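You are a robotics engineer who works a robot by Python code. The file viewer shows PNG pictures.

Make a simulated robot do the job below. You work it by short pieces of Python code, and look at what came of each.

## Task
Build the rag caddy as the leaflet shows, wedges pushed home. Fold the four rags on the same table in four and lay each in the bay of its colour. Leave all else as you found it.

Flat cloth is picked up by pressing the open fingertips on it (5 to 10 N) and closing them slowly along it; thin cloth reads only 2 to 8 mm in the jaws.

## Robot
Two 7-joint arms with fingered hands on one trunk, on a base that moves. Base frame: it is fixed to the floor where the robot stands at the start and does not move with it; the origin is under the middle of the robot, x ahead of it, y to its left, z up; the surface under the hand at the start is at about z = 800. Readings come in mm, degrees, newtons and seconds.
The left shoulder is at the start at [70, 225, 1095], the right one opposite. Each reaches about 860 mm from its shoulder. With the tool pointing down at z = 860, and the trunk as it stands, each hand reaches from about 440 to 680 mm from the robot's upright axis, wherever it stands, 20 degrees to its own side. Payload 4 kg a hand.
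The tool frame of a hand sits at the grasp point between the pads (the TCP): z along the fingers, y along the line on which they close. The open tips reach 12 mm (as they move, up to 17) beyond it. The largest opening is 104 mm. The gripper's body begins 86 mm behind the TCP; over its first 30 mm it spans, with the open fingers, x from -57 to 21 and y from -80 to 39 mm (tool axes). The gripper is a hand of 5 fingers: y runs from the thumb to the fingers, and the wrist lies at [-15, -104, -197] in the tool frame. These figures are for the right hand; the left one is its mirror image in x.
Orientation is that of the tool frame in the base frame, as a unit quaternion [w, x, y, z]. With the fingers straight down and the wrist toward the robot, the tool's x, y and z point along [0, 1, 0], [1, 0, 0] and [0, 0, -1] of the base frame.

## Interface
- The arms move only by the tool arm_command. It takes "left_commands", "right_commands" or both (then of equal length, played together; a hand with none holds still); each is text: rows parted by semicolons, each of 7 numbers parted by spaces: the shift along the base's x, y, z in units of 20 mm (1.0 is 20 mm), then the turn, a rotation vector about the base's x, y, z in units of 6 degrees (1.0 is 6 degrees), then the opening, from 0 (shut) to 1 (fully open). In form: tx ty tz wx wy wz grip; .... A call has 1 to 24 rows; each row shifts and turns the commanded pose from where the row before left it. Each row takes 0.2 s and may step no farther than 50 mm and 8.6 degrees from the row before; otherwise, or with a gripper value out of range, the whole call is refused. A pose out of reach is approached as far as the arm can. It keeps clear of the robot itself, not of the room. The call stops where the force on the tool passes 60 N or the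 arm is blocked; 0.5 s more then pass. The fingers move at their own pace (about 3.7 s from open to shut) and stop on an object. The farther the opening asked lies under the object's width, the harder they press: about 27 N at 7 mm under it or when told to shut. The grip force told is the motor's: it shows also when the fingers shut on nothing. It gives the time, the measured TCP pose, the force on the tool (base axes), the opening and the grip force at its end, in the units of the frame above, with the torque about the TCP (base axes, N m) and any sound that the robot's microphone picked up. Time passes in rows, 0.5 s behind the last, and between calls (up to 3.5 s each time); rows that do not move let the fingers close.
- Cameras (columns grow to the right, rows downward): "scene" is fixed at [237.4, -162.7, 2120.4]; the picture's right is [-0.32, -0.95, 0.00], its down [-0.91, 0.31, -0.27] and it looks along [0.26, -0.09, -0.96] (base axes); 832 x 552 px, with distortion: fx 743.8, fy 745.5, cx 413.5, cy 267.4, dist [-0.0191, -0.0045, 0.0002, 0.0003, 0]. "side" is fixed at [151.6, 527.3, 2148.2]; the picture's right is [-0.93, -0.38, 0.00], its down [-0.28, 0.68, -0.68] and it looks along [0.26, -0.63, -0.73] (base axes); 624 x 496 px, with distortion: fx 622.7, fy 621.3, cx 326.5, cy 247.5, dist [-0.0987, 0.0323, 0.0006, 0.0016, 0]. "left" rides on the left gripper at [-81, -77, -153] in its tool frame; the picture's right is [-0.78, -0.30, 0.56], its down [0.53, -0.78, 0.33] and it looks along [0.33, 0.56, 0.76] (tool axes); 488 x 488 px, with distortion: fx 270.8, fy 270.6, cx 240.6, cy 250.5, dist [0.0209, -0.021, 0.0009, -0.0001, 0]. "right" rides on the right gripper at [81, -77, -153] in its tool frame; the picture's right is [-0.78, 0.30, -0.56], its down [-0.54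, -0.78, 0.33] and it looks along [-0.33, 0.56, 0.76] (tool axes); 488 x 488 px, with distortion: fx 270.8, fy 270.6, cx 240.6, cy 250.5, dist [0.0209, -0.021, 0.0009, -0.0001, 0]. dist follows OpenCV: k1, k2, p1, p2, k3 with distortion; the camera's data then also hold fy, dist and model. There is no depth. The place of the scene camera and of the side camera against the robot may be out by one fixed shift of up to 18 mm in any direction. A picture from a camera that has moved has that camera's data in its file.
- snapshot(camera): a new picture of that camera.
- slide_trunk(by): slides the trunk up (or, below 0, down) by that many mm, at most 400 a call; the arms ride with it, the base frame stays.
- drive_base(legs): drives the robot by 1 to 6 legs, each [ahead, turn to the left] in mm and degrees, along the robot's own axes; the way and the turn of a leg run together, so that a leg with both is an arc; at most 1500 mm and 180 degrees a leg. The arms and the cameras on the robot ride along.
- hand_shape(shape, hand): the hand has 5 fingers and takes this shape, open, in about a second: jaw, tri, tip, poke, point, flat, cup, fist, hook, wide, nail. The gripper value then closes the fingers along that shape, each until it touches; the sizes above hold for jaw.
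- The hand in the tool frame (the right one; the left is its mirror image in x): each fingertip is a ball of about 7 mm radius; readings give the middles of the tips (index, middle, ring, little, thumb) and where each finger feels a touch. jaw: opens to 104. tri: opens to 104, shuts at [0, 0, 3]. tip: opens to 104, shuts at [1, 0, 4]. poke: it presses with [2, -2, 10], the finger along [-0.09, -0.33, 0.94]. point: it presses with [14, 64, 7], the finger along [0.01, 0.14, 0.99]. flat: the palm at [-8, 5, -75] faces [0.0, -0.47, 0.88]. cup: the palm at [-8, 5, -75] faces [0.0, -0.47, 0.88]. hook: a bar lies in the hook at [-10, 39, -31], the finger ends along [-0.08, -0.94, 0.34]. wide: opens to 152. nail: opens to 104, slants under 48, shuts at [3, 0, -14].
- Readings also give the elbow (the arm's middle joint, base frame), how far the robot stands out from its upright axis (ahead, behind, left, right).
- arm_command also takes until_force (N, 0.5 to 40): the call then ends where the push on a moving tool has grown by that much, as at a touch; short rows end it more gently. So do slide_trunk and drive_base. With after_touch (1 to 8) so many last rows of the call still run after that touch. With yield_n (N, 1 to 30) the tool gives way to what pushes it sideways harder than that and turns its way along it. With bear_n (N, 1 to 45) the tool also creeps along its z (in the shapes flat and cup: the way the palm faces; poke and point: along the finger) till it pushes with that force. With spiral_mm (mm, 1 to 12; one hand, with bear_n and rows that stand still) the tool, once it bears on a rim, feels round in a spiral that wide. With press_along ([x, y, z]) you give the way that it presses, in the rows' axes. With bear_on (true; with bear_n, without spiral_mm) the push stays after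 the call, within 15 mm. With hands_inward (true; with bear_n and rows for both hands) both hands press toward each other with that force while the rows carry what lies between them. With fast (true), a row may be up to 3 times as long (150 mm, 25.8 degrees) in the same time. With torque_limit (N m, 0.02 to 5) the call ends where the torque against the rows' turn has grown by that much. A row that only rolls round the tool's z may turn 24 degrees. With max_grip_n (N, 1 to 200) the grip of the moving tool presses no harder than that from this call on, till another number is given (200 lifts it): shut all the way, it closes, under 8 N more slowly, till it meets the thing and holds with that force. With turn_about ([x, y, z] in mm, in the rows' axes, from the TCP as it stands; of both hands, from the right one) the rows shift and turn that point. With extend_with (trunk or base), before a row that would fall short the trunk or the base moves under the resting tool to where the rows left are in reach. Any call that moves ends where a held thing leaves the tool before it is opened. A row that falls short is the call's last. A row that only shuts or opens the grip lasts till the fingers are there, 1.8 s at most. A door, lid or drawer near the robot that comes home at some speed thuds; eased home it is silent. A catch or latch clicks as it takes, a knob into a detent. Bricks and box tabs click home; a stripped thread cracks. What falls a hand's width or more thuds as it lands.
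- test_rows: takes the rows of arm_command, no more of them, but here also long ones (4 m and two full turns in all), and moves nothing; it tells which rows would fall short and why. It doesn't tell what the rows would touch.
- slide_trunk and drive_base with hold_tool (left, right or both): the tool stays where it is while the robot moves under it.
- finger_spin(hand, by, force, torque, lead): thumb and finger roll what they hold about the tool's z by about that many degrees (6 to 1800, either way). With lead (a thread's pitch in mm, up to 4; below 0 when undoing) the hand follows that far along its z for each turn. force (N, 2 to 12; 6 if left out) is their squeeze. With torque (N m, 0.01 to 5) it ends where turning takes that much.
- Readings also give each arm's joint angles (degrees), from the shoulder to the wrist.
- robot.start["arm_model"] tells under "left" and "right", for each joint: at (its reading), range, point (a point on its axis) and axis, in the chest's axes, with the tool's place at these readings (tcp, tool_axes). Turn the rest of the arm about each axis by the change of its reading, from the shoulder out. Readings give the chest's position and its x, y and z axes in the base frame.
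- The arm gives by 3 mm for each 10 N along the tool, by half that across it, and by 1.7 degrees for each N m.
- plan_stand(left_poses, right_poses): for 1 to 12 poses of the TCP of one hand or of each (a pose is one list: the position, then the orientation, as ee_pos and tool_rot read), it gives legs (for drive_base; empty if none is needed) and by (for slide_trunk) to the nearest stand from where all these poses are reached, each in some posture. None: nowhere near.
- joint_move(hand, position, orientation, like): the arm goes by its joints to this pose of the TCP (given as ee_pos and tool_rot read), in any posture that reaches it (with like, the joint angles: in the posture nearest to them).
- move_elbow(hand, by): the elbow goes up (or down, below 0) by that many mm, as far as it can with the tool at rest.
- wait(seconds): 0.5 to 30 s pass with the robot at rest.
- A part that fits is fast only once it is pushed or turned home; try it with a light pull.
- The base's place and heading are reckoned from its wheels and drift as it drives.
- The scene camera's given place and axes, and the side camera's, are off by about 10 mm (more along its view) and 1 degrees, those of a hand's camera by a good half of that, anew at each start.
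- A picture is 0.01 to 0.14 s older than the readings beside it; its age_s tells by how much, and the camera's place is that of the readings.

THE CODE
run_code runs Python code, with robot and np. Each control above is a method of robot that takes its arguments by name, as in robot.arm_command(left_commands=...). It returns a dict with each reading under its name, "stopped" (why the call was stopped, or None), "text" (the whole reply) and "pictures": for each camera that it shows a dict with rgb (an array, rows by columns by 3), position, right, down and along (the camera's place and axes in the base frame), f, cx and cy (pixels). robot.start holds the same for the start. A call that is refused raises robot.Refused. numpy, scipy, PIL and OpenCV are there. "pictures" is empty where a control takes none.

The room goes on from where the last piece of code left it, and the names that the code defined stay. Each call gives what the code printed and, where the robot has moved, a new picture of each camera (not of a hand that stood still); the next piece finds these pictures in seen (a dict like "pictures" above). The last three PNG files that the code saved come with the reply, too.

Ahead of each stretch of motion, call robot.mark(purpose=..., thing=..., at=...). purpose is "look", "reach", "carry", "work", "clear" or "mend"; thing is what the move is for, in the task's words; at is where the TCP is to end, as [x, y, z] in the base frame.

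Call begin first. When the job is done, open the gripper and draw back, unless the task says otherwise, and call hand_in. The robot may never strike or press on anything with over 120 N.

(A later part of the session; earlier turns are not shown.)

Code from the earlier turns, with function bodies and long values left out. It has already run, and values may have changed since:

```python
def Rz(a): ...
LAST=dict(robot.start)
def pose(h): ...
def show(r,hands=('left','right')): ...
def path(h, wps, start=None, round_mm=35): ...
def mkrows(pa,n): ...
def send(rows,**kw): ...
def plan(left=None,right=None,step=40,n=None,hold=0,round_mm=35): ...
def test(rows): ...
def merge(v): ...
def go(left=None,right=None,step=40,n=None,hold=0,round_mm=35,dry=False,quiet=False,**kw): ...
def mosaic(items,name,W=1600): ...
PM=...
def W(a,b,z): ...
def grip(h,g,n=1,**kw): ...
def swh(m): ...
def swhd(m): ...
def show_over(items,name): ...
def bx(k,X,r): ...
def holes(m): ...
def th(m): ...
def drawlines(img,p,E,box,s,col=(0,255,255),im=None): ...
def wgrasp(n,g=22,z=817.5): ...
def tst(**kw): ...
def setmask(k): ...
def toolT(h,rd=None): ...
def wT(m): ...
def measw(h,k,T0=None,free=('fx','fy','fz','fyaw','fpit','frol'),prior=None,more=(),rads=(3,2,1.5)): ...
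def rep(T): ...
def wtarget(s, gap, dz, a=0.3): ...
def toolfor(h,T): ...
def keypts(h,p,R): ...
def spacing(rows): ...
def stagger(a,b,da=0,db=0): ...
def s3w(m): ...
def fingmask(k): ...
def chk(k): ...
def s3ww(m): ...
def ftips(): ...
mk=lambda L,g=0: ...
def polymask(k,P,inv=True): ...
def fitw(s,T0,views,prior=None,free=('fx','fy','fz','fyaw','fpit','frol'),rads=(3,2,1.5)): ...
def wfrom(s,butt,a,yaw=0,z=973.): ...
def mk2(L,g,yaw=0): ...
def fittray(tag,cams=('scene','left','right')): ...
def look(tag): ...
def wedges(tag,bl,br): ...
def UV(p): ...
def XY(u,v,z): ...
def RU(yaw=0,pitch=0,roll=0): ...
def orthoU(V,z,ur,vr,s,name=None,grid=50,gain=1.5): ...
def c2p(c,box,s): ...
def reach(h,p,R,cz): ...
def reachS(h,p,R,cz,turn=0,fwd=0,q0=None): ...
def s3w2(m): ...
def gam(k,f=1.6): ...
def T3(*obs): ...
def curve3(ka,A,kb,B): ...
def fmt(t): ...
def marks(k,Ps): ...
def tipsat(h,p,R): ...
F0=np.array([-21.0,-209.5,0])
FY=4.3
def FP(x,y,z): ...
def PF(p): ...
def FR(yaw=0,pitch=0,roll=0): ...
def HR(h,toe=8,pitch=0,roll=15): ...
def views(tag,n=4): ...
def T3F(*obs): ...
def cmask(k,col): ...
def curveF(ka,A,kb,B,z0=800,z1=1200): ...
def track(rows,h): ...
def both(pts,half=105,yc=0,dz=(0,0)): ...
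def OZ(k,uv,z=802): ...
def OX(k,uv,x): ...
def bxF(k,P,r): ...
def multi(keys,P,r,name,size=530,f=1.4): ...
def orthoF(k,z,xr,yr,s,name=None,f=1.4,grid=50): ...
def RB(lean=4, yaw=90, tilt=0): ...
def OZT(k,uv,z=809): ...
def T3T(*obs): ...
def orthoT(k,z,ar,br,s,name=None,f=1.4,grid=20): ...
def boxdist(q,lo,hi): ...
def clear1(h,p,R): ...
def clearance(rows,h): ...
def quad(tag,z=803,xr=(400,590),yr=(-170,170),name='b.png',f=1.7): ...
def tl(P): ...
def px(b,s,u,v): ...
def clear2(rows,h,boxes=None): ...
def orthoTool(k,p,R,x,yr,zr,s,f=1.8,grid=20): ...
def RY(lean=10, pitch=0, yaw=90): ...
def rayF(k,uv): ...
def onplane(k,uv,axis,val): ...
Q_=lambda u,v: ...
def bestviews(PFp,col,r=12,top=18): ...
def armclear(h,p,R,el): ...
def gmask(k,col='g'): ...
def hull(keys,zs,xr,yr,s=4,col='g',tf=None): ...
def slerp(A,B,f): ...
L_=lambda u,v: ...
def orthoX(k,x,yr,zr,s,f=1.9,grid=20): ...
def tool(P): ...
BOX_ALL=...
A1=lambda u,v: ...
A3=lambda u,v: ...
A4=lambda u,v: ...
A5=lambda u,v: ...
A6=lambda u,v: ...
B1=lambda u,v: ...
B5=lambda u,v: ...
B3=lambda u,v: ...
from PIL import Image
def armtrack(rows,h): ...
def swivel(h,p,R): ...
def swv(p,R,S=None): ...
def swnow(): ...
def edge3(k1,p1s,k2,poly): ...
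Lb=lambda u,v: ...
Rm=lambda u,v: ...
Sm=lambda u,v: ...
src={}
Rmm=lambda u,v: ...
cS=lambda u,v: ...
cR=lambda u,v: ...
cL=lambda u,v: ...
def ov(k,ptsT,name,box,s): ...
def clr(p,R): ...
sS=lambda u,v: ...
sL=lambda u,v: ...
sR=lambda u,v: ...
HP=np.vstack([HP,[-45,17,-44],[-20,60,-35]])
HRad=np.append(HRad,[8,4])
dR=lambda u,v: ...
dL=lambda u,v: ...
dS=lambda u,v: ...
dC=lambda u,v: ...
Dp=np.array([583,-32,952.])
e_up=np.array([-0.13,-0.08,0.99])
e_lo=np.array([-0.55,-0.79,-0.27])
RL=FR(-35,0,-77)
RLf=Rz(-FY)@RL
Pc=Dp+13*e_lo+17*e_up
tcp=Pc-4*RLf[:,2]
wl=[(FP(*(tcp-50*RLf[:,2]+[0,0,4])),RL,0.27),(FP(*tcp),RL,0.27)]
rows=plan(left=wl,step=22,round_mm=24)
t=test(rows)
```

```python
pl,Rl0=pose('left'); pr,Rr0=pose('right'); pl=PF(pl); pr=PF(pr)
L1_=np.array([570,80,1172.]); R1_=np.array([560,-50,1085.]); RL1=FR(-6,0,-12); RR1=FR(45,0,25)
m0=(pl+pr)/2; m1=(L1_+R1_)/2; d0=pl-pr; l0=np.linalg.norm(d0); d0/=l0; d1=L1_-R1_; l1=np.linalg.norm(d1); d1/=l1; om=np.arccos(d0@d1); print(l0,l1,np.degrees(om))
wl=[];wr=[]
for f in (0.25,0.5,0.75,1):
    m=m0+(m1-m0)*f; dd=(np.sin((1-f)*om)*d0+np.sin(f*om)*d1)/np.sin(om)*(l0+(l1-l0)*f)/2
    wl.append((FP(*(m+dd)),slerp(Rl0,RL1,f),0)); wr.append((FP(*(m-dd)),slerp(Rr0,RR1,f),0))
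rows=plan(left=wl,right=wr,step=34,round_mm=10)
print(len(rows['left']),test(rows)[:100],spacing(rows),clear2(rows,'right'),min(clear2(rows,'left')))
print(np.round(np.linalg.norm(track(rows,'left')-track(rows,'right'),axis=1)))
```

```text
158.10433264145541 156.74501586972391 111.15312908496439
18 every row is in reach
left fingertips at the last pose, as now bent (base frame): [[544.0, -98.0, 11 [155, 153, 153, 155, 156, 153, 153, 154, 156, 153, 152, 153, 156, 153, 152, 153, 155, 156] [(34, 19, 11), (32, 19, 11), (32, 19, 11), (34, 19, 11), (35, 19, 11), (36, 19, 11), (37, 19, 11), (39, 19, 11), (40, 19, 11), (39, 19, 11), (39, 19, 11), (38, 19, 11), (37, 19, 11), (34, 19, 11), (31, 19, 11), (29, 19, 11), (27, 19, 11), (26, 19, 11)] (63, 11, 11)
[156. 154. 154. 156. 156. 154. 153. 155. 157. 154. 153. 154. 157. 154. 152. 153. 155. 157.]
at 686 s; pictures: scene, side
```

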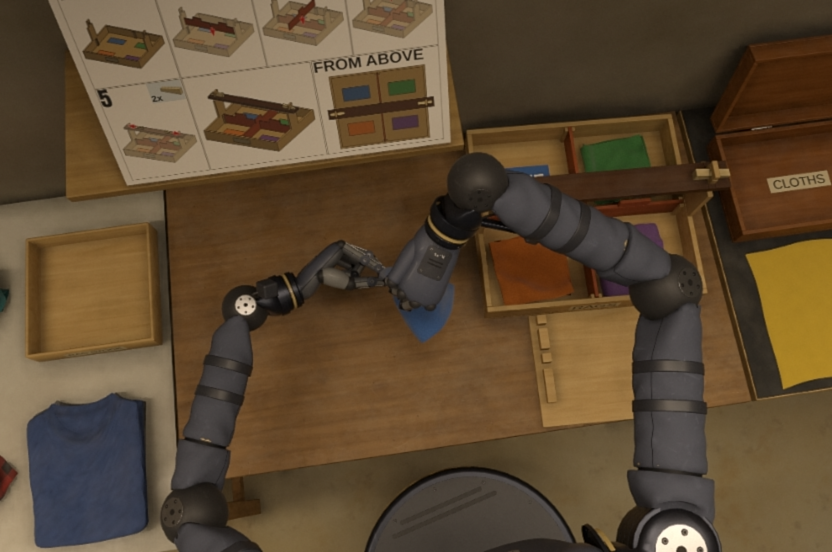

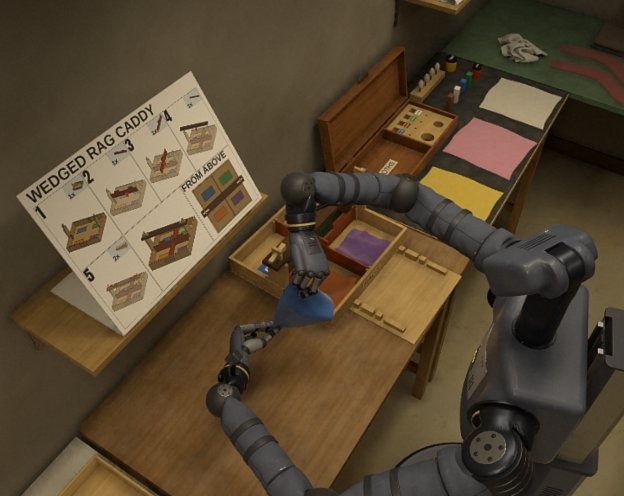

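```python
R1_=np.array([558,-38,1095.]); RR1=FR(40,0,25)
m1=(L1_+R1_)/2; d1=L1_-R1_; l1=np.linalg.norm(d1); d1/=l1; om=np.arccos(d0@d1); print(l1)
wl=[];wr=[]
for f in (0.25,0.5,0.75,1):
    m=m0+(m1-m0)*f; dd=(np.sin((1-f)*om)*d0+np.sin(f*om)*d1)/np.sin(om)*(l0+(l1-l0)*f**0.6)/2
    wl.append((FP(*(m+dd)),slerp(Rl0,RL1,f),0)); wr.append((FP(*(m-dd)),slerp(Rr0,RR1,f),0))
rows=plan(left=wl,right=wr,step=36,round_mm=10); N=len(rows['left'])
for i in range(N-4,N): rows['right'][i][6]=0.3
t=test(rows); print(N,t[:60],min(spacing(rows)),min(clear2(rows,'right')),min(clear2(rows,'left')))
robot.mark(purpose="mend",thing="blue rag, let it hang open from one corner",at=FP(*L1_).round().tolist())
if t.startswith('every') and min(spacing(rows))>120 and min(clear2(rows,'right'))[0]>20:
    r=send(rows); show(r)
    views('s208',2)
```

```text
141.41074923781431
18 every row is in reach
left fingertips at the last pose, as n 138 (33, 19, 11) (63, 11, 11)
t 689.8 stopped: None
  left [541.4, -87.4, 1172.1] ypr [ -1.7   0.1 -12. ] F [-0.7, -2.2, -1.6] M [0.24, -0.05, 0.08] w 0.0 gf 27.4 q [119.  36. -91.  94.  90. -74.  60.] el [262.0, 214.0, 1281.0]
  right [538.4, -205.7, 1095.1] ypr [44.4 -0.3 24.9] F [-0.6, -1.4, -1.6] M [0.2, -0.01, -0.09] w 29.5 gf 0.0 q [ 98.  36. -81.  87. 110. -62.  19.] el [348.0, -587.0, 1189.0]
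  > left joints allow a turn about the tool's z of: [130.0, -110.0]
  > right joints allow a turn about the tool's z of: [130.0, -90.0]
  > stops so far: 1, the hardest at 83 N
at 695 s; pictures: scene, right, left, side
```

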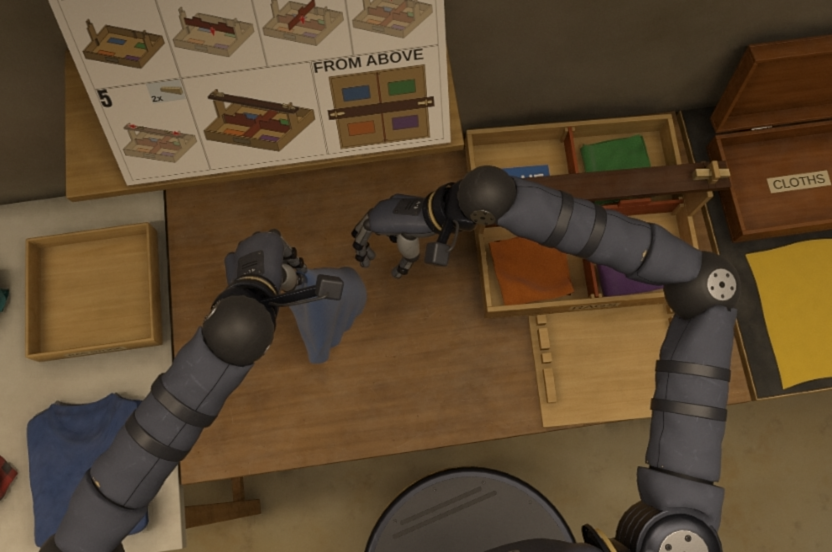

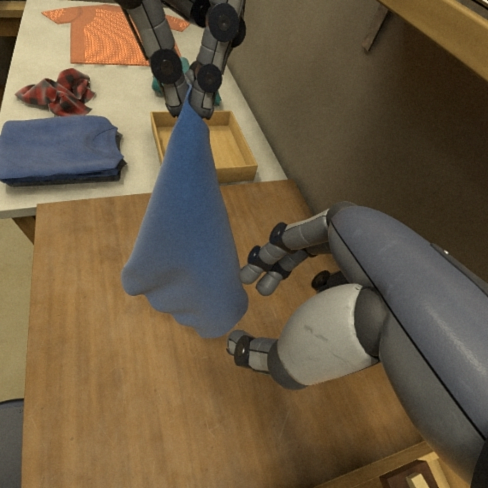

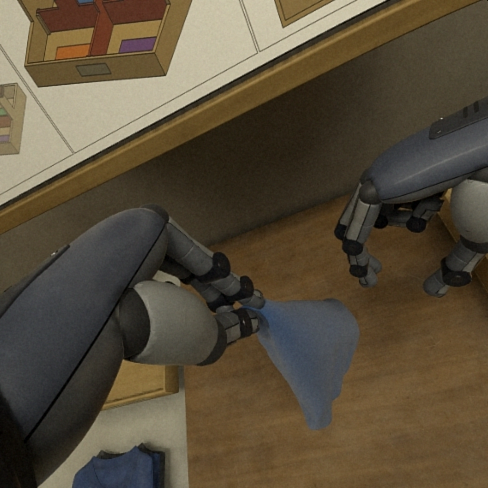

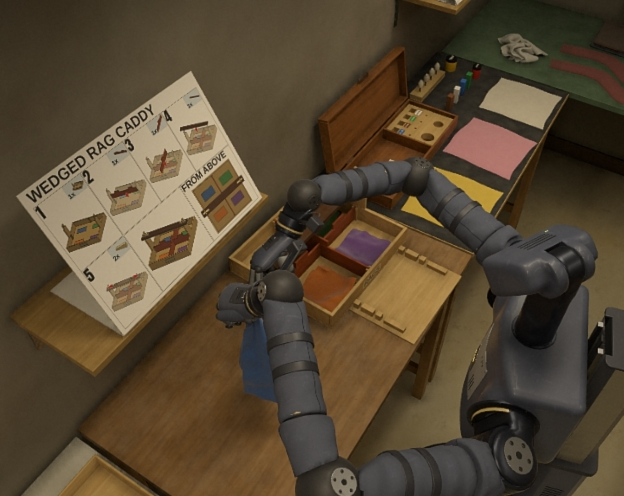

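```python
views('s209',4)
multi(['s209_scene','s209_side','s209_right','s209_left'],[570,55,1000],190,'a.png',size=790,f=2.1)
```

```text
s209_scene (206, 174, 446, 414) 3.29
s209_side (172, 267, 344, 438) 4.59
s209_right (28, 92, 366, 430) 2.34
s209_left (163, 189, 461, 488) 2.65
at 697 s; pictures: a.png
```

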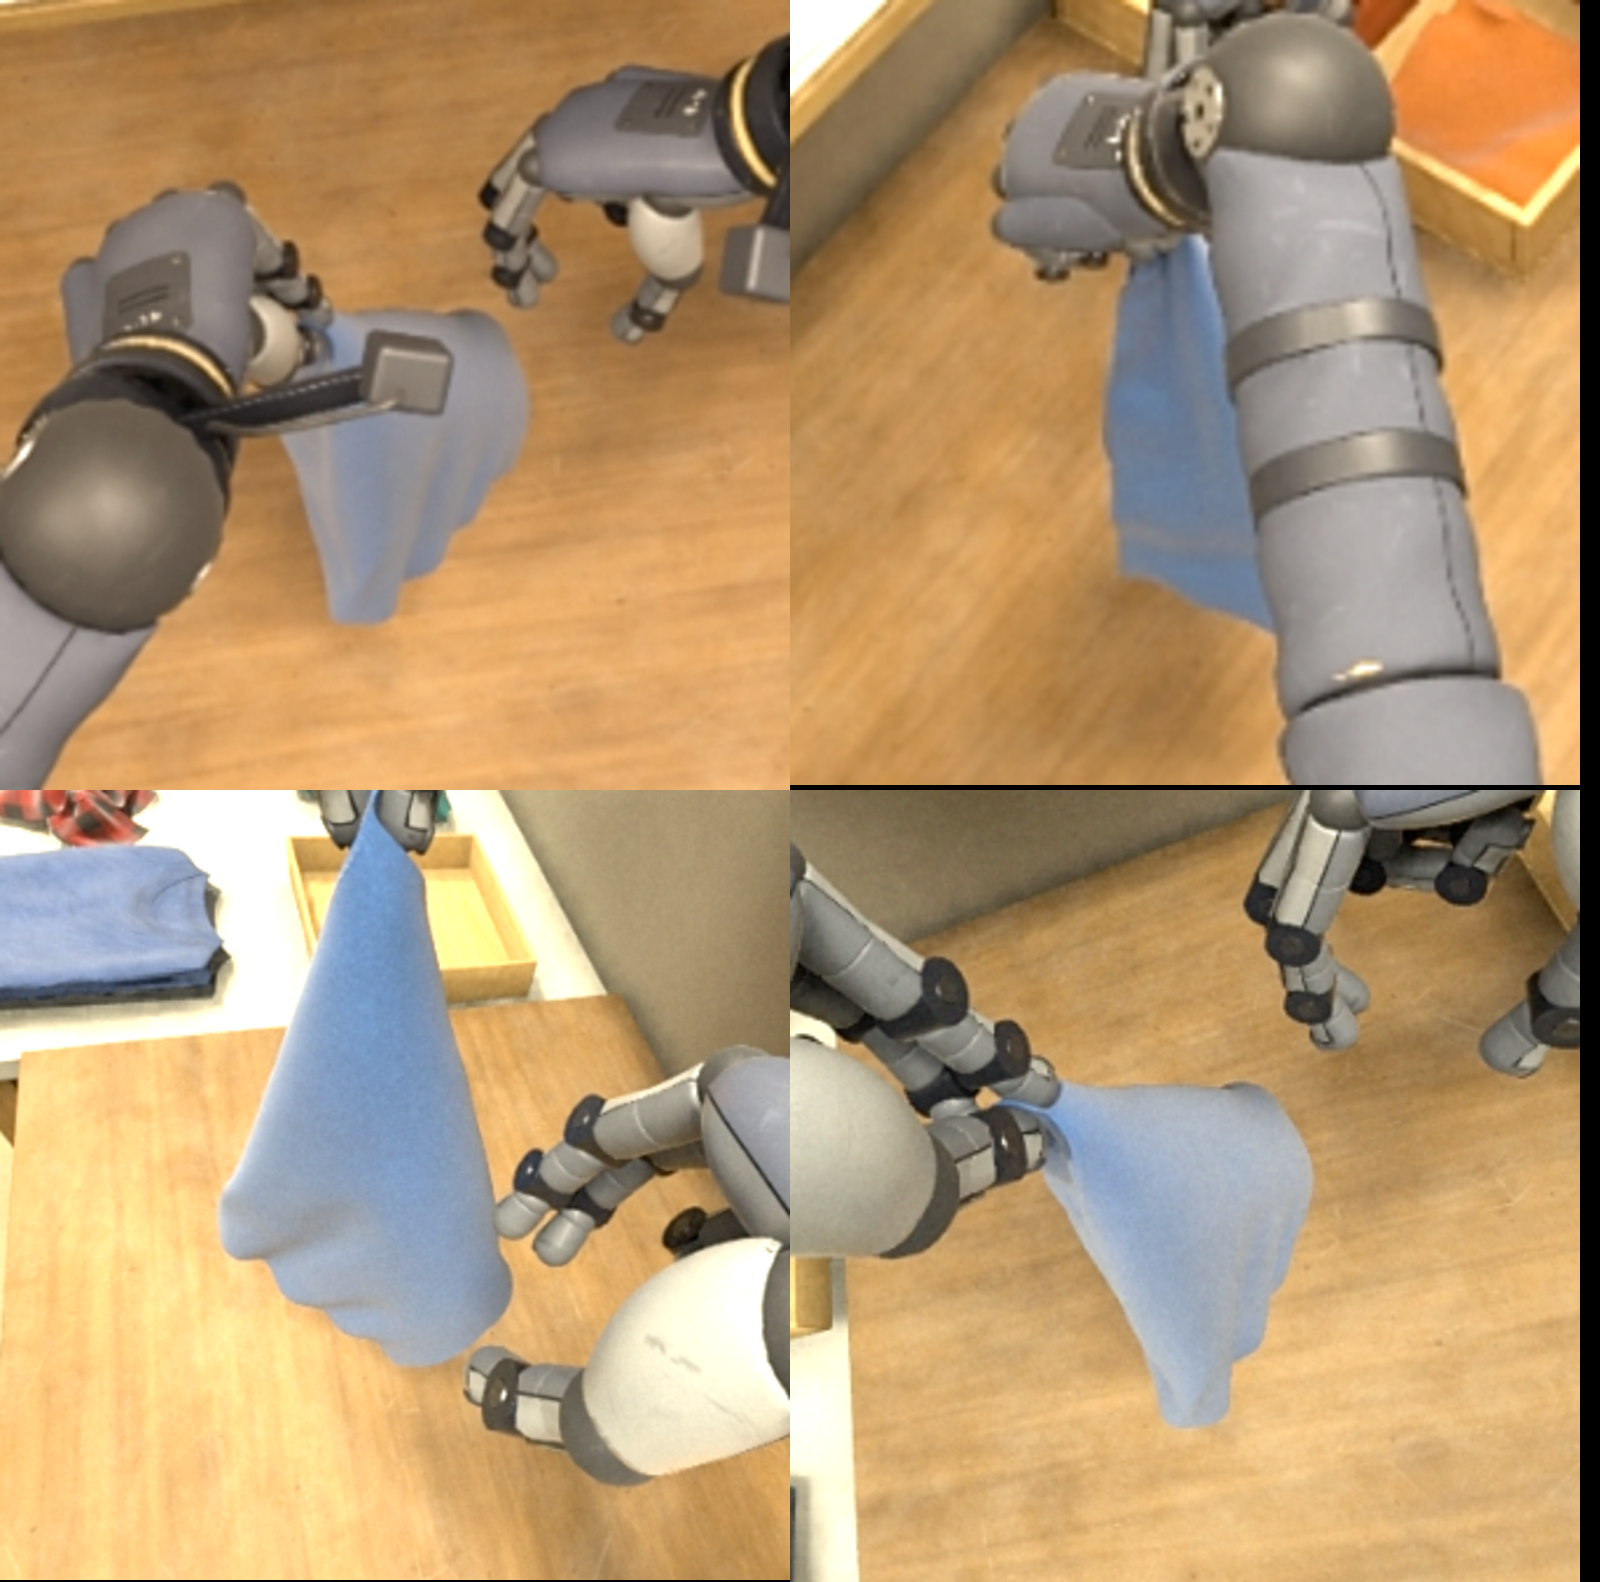

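```python
views('s210',12)
mosaic([(gam('s210_side',2.4),(225,310,290,415),9.5),(gam('s210_right',2.2),(110,60,270,350),3.45)],'a.png')
q=[OZ('s210_side',(243.9,391.6),z) for z in (930,945,960)]; print(q)
```

```text
[array([585.1, 117.6, 930. ]), array([580.6, 125.1, 945. ]), array([576.2, 132.6, 960. ])]
at 697 s; pictures: a.png
```

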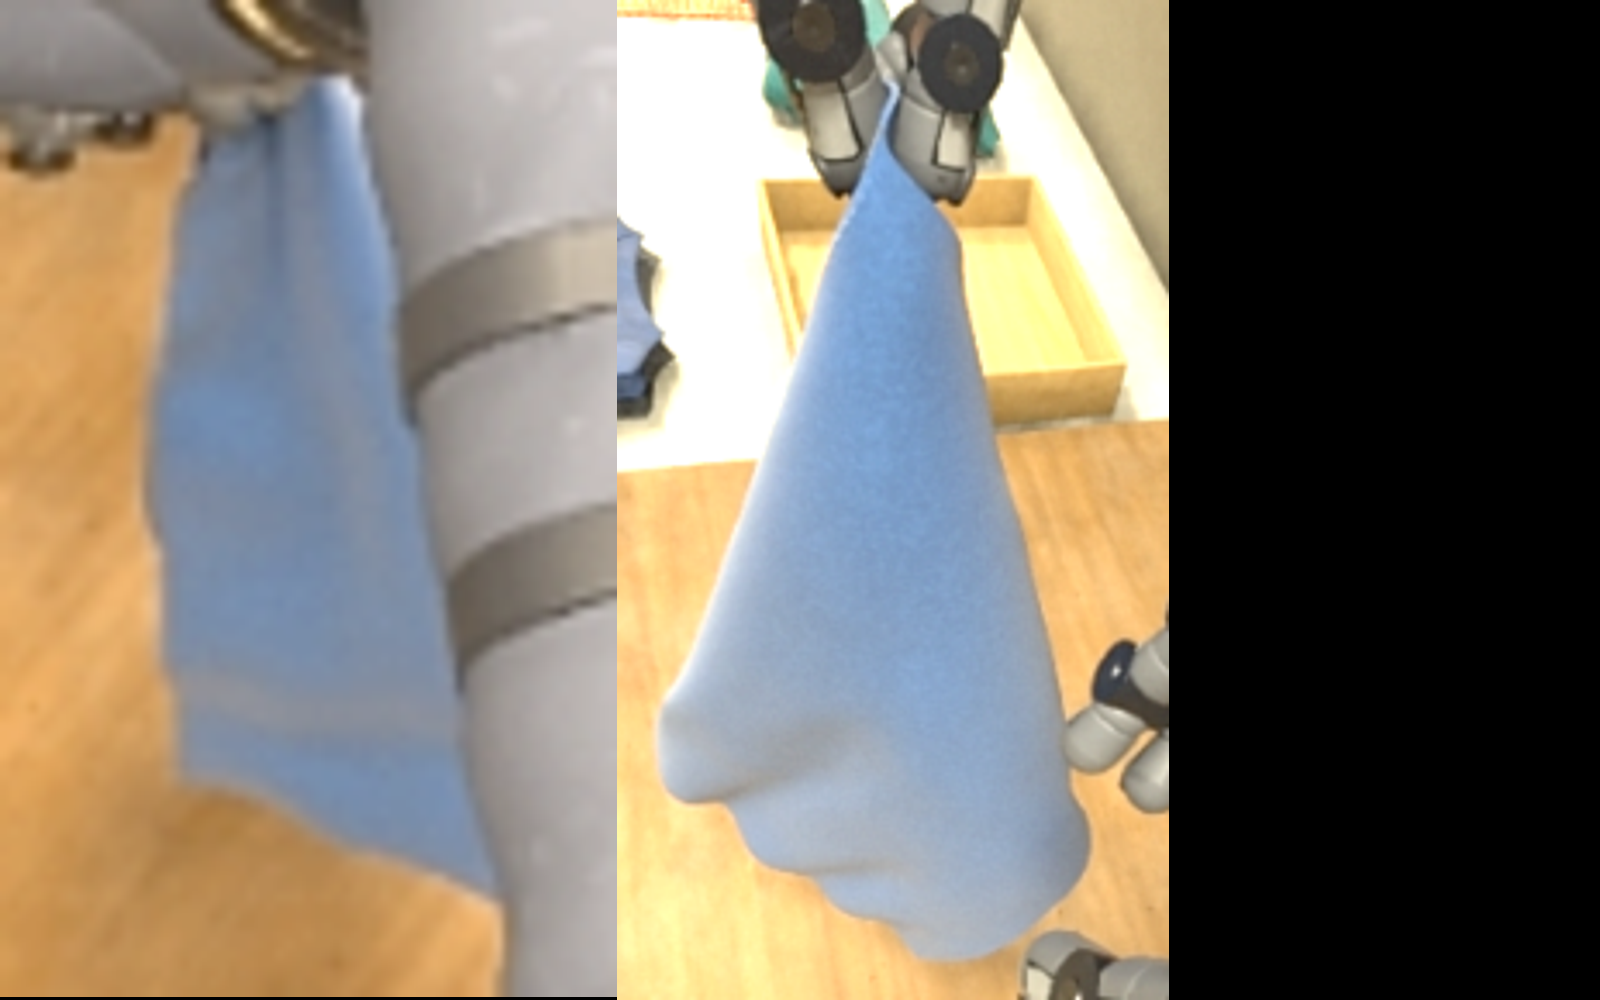

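```python
import inspect
views('s211',4)
show(LAST)
Image.fromarray(gam('s211_scene',1.4)).resize((1248,828)).save('a.png')
Image.fromarray(gam('s211_side',1.4)).resize((1248,992)).save('b.png')
Image.fromarray(np.hstack([np.array(Image.fromarray(gam('s211_'+k,1.5)).resize((800,800))) for k in ('left','right')])).save('c.png')
```

```text
t 689.8 stopped: None
  left [541.4, -87.4, 1172.1] ypr [ -1.7   0.1 -12. ] F [-0.7, -2.2, -1.6] M [0.24, -0.05, 0.08] w 0.0 gf 27.4 q [119.  36. -91.  94.  90. -74.  60.] el [262.0, 214.0, 1281.0]
  right [538.4, -205.7, 1095.1] ypr [44.4 -0.3 24.9] F [-0.6, -1.4, -1.6] M [0.2, -0.01, -0.09] w 29.5 gf 0.0 q [ 98.  36. -81.  87. 110. -62.  19.] el [348.0, -587.0, 1189.0]
  > left joints allow a turn about the tool's z of: [130.0, -110.0]
  > right joints allow a turn about the tool's z of: [130.0, -90.0]
  > stops so far: 1, the hardest at 83 N
at 697 s; pictures: a.png, b.png, c.png
```

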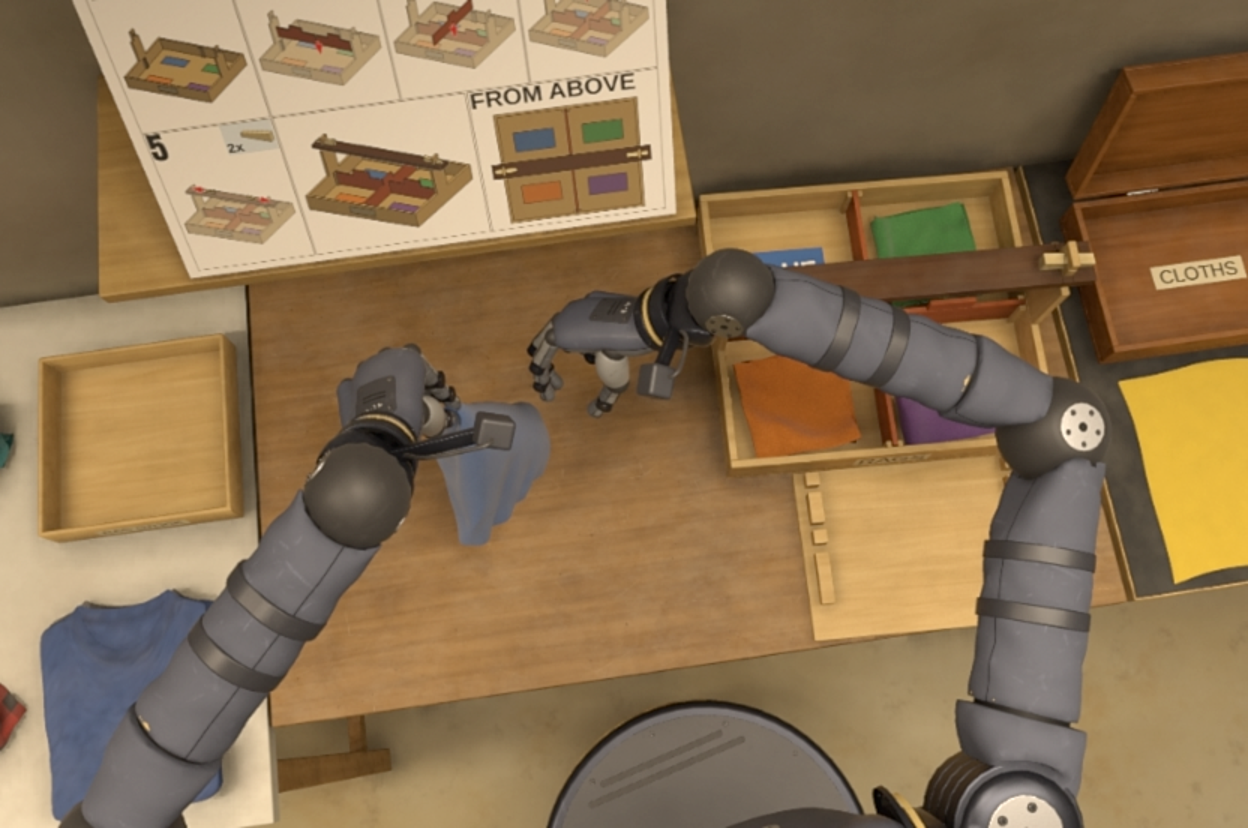

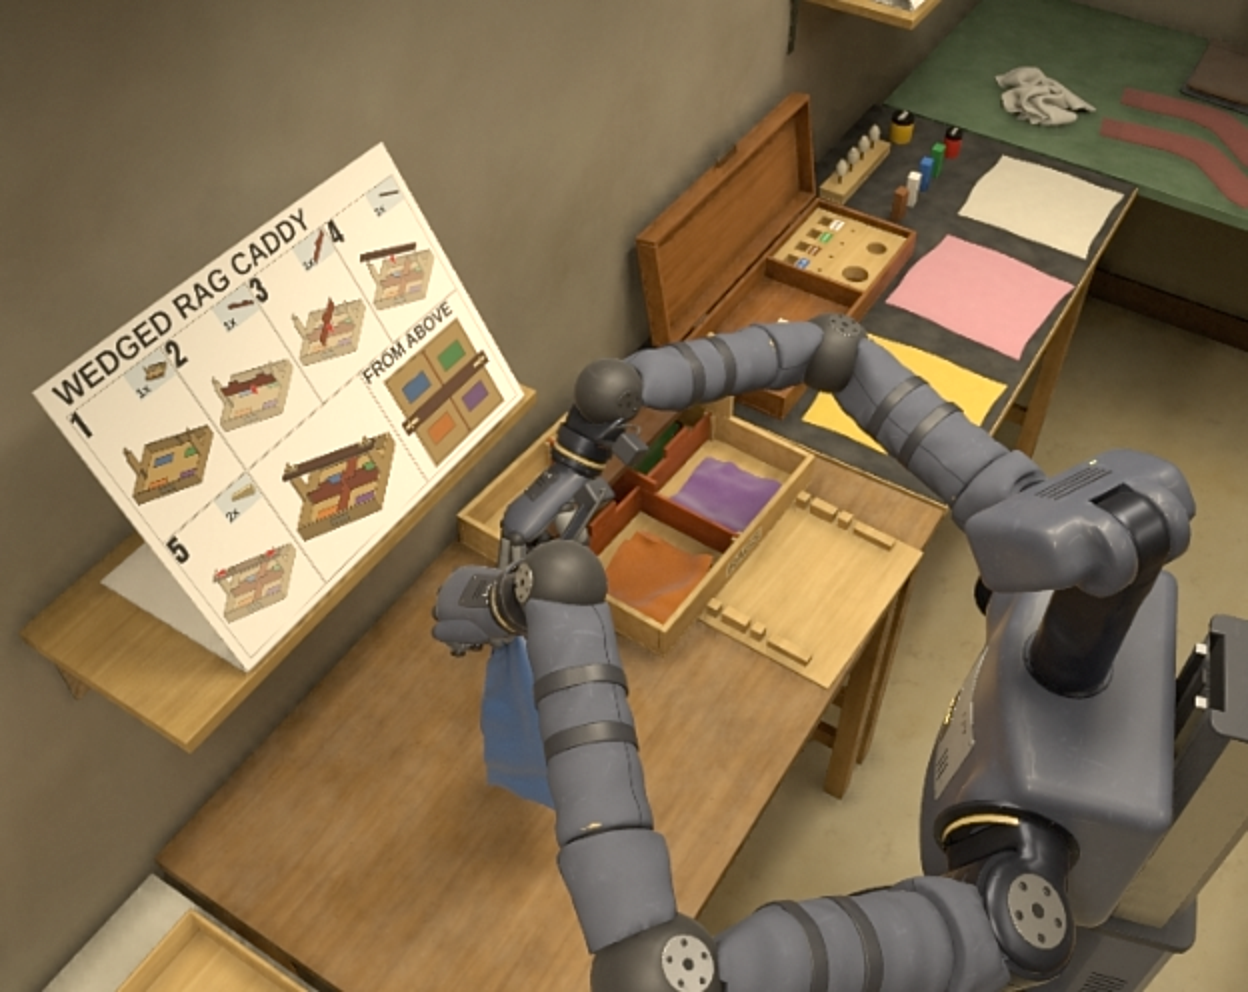

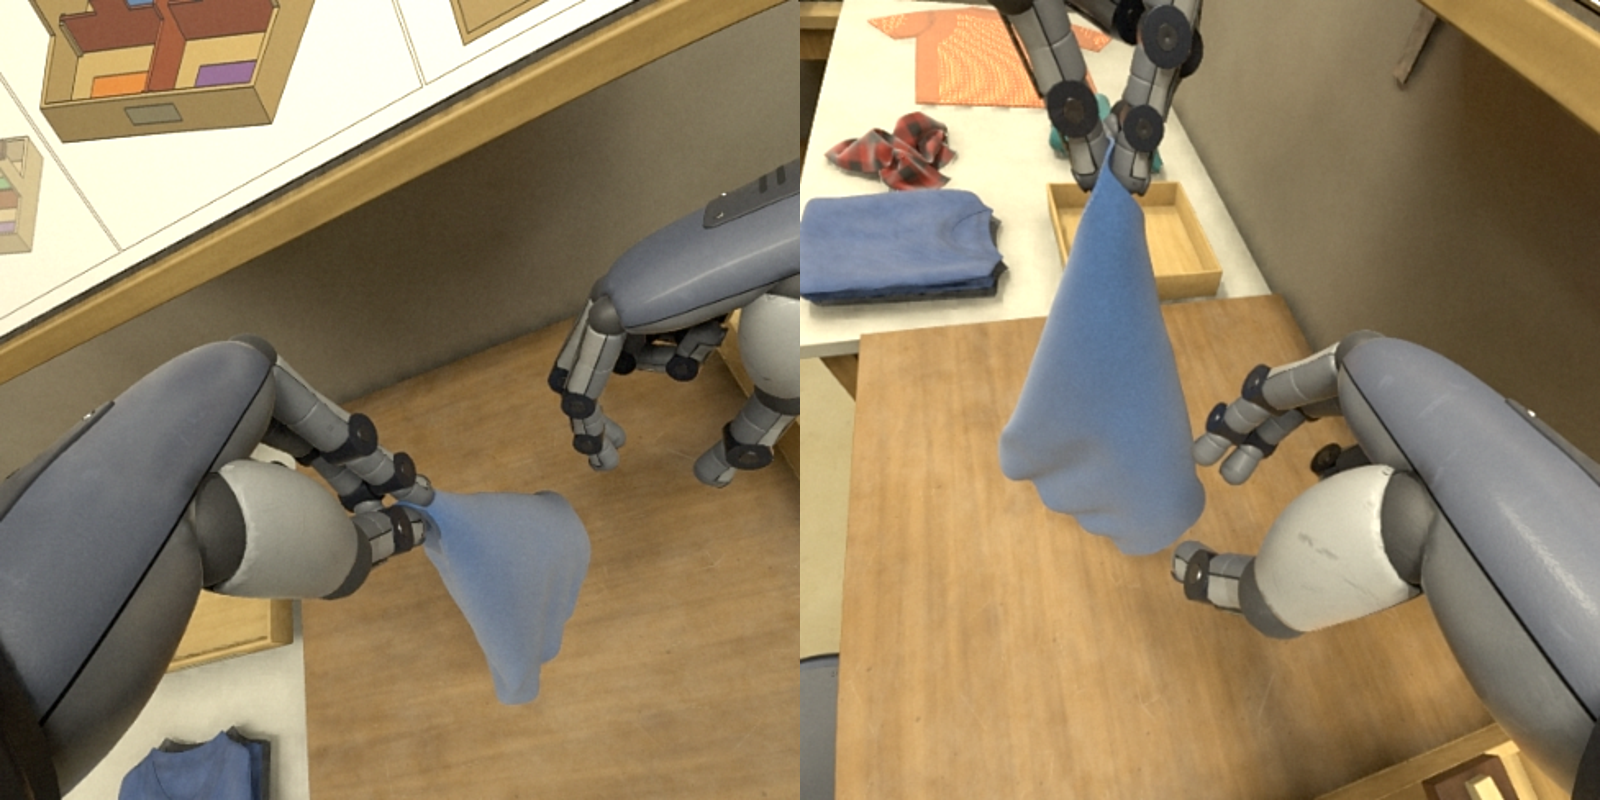

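```python
print(FY,F0,PM)
for b in BOX_ALL: print(b)
for ab in [(-34,240,1213),(-34,700,1213),(196,300,900),(0,0,1000),(0,240,1000),(-180,215,870),(180,215,870)]:
    print(ab,PF(W(*ab)))
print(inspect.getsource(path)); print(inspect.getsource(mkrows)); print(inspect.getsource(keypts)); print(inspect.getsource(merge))
print(HP,HRad)
for i in range(len(src)-14,len(src)) if isinstance(src,list) else []: pass
print(type(src),len(src))
```

```text
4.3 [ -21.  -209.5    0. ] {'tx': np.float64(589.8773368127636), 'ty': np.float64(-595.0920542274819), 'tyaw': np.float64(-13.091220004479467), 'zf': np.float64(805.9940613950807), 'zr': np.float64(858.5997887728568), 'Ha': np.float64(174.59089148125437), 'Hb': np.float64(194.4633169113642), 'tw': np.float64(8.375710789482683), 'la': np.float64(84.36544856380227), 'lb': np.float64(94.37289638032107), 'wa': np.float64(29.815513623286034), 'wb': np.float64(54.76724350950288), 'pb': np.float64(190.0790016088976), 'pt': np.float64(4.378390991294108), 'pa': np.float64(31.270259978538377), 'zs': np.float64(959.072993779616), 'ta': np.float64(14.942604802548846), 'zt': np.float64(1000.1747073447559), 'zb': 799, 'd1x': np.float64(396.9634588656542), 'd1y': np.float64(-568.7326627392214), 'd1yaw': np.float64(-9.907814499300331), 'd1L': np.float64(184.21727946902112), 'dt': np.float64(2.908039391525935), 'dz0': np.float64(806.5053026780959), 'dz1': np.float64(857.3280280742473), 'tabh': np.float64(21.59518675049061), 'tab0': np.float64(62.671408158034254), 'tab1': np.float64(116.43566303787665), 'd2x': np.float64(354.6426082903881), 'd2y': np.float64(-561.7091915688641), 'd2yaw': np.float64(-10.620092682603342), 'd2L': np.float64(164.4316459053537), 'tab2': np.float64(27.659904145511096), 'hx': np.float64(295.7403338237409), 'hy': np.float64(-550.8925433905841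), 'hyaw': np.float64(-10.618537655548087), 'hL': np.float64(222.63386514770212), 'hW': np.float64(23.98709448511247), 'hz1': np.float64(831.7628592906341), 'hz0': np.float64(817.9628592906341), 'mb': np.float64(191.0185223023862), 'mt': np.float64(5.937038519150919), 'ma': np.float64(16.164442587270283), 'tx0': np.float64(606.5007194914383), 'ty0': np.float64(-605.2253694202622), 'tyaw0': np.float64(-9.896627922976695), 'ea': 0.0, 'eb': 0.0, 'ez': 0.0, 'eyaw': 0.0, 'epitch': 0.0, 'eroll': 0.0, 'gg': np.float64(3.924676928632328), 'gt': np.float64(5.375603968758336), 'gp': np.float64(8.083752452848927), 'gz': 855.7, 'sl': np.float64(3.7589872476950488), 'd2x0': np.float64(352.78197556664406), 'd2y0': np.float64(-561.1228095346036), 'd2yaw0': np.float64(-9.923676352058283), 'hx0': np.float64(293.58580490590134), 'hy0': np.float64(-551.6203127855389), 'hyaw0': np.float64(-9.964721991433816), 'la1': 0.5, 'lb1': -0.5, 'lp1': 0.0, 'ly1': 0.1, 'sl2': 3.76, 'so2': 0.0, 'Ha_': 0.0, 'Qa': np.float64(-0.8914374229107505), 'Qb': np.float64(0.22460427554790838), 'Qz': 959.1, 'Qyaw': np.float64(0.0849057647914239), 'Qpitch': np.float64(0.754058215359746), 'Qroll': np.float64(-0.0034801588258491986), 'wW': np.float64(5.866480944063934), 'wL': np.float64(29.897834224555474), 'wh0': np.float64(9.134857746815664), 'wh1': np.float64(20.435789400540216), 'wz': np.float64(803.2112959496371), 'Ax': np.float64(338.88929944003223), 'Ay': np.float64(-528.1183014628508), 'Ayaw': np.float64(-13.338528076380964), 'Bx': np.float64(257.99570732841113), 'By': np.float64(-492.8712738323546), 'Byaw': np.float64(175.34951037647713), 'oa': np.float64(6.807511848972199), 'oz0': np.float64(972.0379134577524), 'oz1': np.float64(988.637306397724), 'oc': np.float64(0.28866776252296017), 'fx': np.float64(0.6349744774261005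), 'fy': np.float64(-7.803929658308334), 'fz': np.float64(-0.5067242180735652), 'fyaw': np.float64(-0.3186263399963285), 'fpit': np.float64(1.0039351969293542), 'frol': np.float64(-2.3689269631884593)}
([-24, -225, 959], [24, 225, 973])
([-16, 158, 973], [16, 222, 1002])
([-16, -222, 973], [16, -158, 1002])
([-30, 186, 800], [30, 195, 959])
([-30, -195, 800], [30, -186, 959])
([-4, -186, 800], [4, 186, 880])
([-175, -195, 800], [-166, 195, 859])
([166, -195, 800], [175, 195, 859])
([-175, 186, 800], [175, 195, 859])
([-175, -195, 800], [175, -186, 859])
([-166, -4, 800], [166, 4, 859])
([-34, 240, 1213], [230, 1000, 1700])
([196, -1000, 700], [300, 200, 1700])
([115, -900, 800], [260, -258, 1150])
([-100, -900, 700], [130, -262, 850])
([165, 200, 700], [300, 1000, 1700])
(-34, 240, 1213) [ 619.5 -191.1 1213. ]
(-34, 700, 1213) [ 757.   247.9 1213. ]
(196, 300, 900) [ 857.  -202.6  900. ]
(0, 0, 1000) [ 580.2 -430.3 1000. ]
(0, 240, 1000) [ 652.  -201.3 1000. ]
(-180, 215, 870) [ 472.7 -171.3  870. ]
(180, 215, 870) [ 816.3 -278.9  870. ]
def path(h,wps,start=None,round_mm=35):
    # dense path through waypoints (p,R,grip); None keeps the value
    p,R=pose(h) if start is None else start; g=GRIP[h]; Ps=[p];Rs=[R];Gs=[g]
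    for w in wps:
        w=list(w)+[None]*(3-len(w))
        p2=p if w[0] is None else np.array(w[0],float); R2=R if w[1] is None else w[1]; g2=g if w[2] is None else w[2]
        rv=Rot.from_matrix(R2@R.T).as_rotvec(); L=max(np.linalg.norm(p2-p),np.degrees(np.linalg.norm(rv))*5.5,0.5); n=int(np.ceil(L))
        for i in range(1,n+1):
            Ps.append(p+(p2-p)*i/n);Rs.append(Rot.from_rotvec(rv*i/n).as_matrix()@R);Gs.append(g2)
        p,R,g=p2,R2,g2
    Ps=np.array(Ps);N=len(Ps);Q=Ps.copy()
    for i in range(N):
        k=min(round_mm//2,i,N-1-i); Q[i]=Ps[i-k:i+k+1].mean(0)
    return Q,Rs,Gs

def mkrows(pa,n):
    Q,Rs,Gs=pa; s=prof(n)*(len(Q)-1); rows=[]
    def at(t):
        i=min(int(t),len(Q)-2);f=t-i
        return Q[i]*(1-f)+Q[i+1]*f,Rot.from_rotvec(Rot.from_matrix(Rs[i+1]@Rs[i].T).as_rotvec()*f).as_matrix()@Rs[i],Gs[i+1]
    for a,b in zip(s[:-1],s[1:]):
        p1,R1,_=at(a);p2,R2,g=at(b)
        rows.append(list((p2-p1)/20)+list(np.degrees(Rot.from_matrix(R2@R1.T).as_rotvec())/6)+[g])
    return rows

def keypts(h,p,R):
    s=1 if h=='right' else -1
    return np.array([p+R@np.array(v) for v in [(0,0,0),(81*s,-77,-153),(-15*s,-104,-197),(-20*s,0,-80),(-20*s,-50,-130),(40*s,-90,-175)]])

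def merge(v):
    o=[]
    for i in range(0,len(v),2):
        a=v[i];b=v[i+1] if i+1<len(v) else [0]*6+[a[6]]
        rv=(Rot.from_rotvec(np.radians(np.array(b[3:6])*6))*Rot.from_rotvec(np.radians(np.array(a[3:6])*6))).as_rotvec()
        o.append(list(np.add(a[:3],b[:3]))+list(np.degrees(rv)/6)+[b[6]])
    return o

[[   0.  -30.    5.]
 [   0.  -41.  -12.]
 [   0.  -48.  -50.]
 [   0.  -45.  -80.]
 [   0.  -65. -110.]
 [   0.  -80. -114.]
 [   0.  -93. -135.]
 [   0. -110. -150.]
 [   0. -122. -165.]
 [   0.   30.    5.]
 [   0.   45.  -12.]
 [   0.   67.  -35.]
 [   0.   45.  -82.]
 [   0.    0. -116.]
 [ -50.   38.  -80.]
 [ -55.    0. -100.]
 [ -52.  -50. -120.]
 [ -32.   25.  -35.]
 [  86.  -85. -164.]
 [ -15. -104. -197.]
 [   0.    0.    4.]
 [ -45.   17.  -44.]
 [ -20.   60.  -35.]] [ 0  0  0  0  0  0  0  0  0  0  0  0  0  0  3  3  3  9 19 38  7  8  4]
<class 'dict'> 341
at 697 s; pictures: none, as the robot has not moved
```

```python
for (p,ypr_) in [((545,130,1195),(-125,0,25)),((545,130,1195),(-140,0,25)),((545,130,1195),(-140,0,0)),((520,130,1195),(-150,-15,25)),((545,130,1195),(-110,0,30))]:
    rows=plan(left=[(FP(555,105,1185),FR(ypr_[0]/2,ypr_[1]/2,(ypr_[2]-12)/2),0),(FP(*p),FR(*ypr_),0)],step=44)
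    print(p,ypr_,len(rows['left']),min(spacing(rows)),min(clear2(rows,'left')));print('   ',test(rows)[:400])
```

```text
(545, 130, 1195) (-125, 0, 25) 17 143 (64, 11, 11)
    every row is in reach
left fingertips at the last pose, as now bent (base frame): [[505.0, -38.0, 1187.0], [523.0, -40.0, 1197.0], [512.0, -32.0, 1264.0], [519.0, -37.0, 1274.0], [518.0, -33.0, 1191.0]]
(545, 130, 1195) (-140, 0, 25) 19 143 (64, 11, 11)
    every row is in reach
left fingertips at the last pose, as now bent (base frame): [[505.0, -36.0, 1187.0], [521.0, -43.0, 1197.0], [513.0, -32.0, 1265.0], [519.0, -39.0, 1274.0], [518.0, -34.0, 1191.0]]
(545, 130, 1195) (-140, 0, 0) 18 143 (60, 19, 11)
    every row is in reach
left fingertips at the last pose, as now bent (base frame): [[504.0, -34.0, 1191.0], [522.0, -43.0, 1193.0], [534.0, -54.0, 1260.0], [543.0, -62.0, 1265.0], [518.0, -33.0, 1191.0]]
(520, 130, 1195) (-150, -15, 25) 20 142 (64, 11, 11)
    every row is in reach
left fingertips at the last pose, as now bent (base frame): [[480.0, -38.0, 1188.0], [497.0, -46.0, 1196.0], [504.0, -25.0, 1260.0], [512.0, -30.0, 1270.0], [494.0, -38.0, 1189.0]]
(545, 130, 1195) (-110, 0, 30) 16 143 (64, 11, 11)
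    every row is in reach
left fingertips at the last pose, as now bent (base frame): [[505.0, -40.0, 1187.0], [522.0, -38.0, 1198.0], [504.0, -31.0, 1264.0], [511.0, -33.0, 1274.0], [516.0, -32.0, 1191.0]]
at 697 s; pictures: scene, side
```

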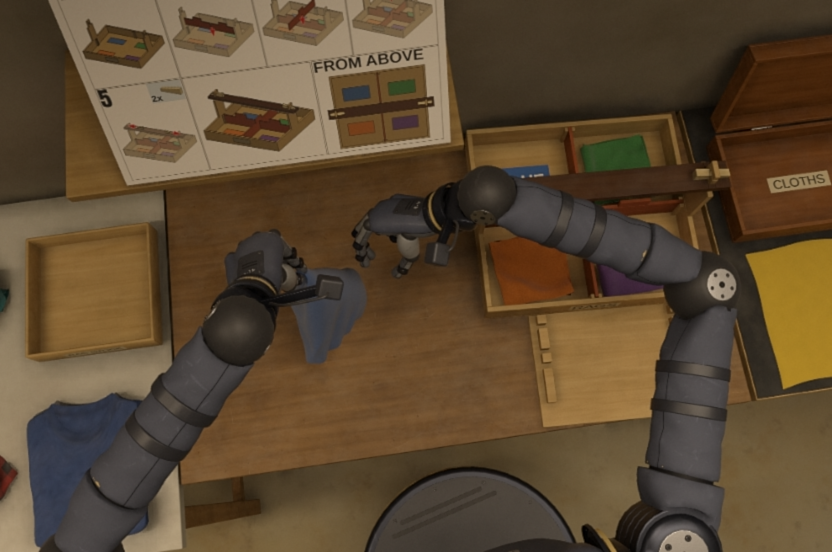

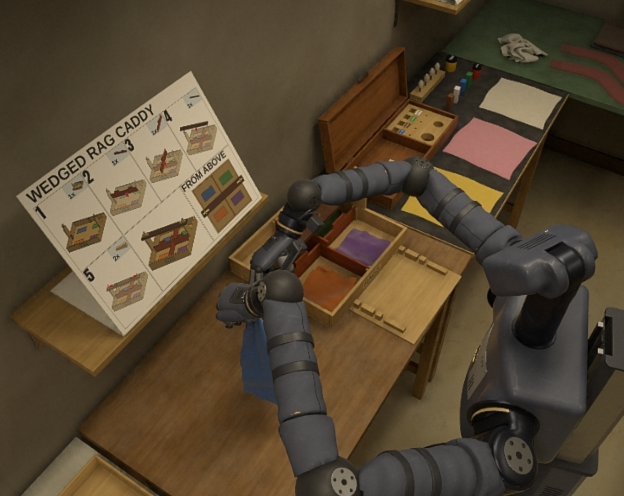

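```python
robot.mark(purpose='work',thing='blue rag: turn its second corner toward the right hand',at=list(FP(545,130,1195)))
r=go(left=[(FP(555,105,1185),FR(-62,0,6),0),(FP(545,130,1195),FR(-125,0,25),0)],step=44,until_force=None) if False else go(left=[(FP(555,105,1185),FR(-62,0,6),0),(FP(545,130,1195),FR(-125,0,25),0)],step=44)
```

```text
t 701.2 stopped: None
  left [513.0, -39.0, 1194.8] ypr [-120.8   -0.1   24.7] F [-1.2, 1.5, -2.3] M [-0.46, -0.23, 0.13] w 0.0 gf 26.8 q [102.  37. -66.  74. 126. -94. -82.] el [284.0, 222.0, 1212.0]
  > left joints allow a turn about the tool's z of: [90.0, -270.0]
  > stops so far: 1, the hardest at 83 N
at 702 s; pictures: scene, left, side
```

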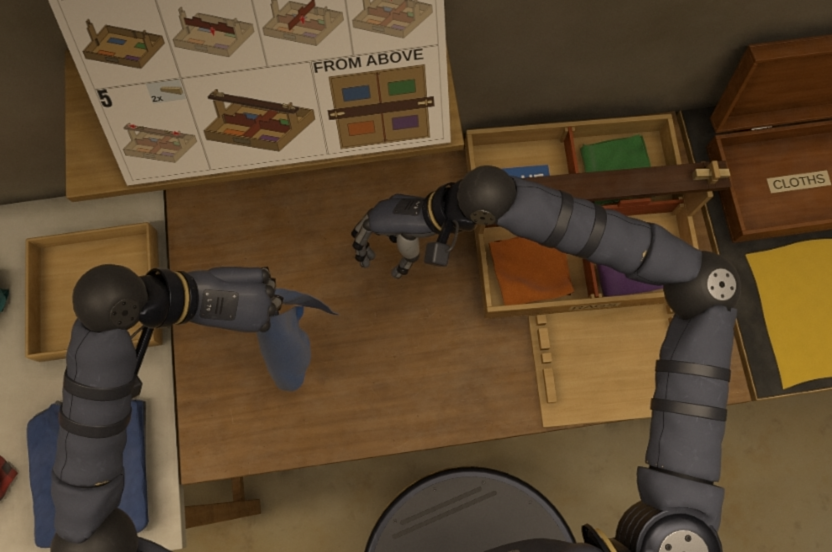

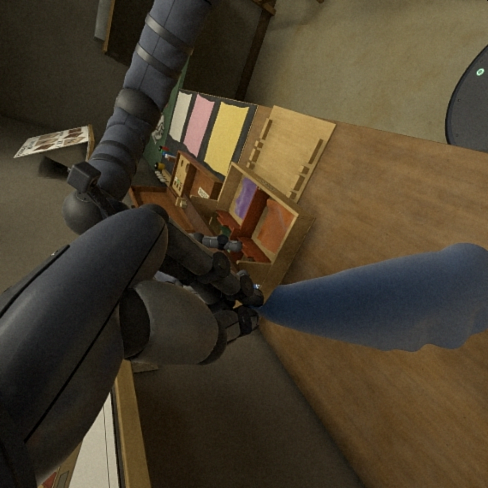

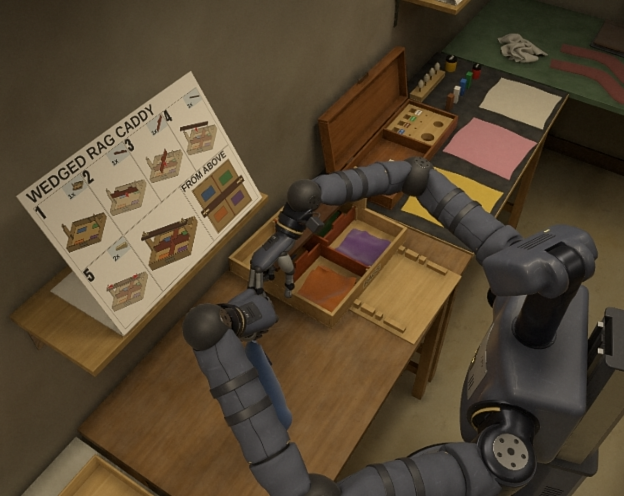

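```python
views('s212',2); views('s212',4)
multi(['s212_scene','s212_side','s212_right','s212_left'],(545,120,990),190,'a.png',size=620,f=1.6)
Image.fromarray(gam('s212_right',1.5)).resize((976,976),Image.LANCZOS).save('b.png')
```

```text
s212_scene (174, 206, 413, 445) 2.59
s212_side (170, 295, 346, 471) 3.52
s212_right (1, 80, 303, 383) 2.05
s212_left (242, 151, 539, 448) 2.09
at 703 s; pictures: a.png, b.png
```

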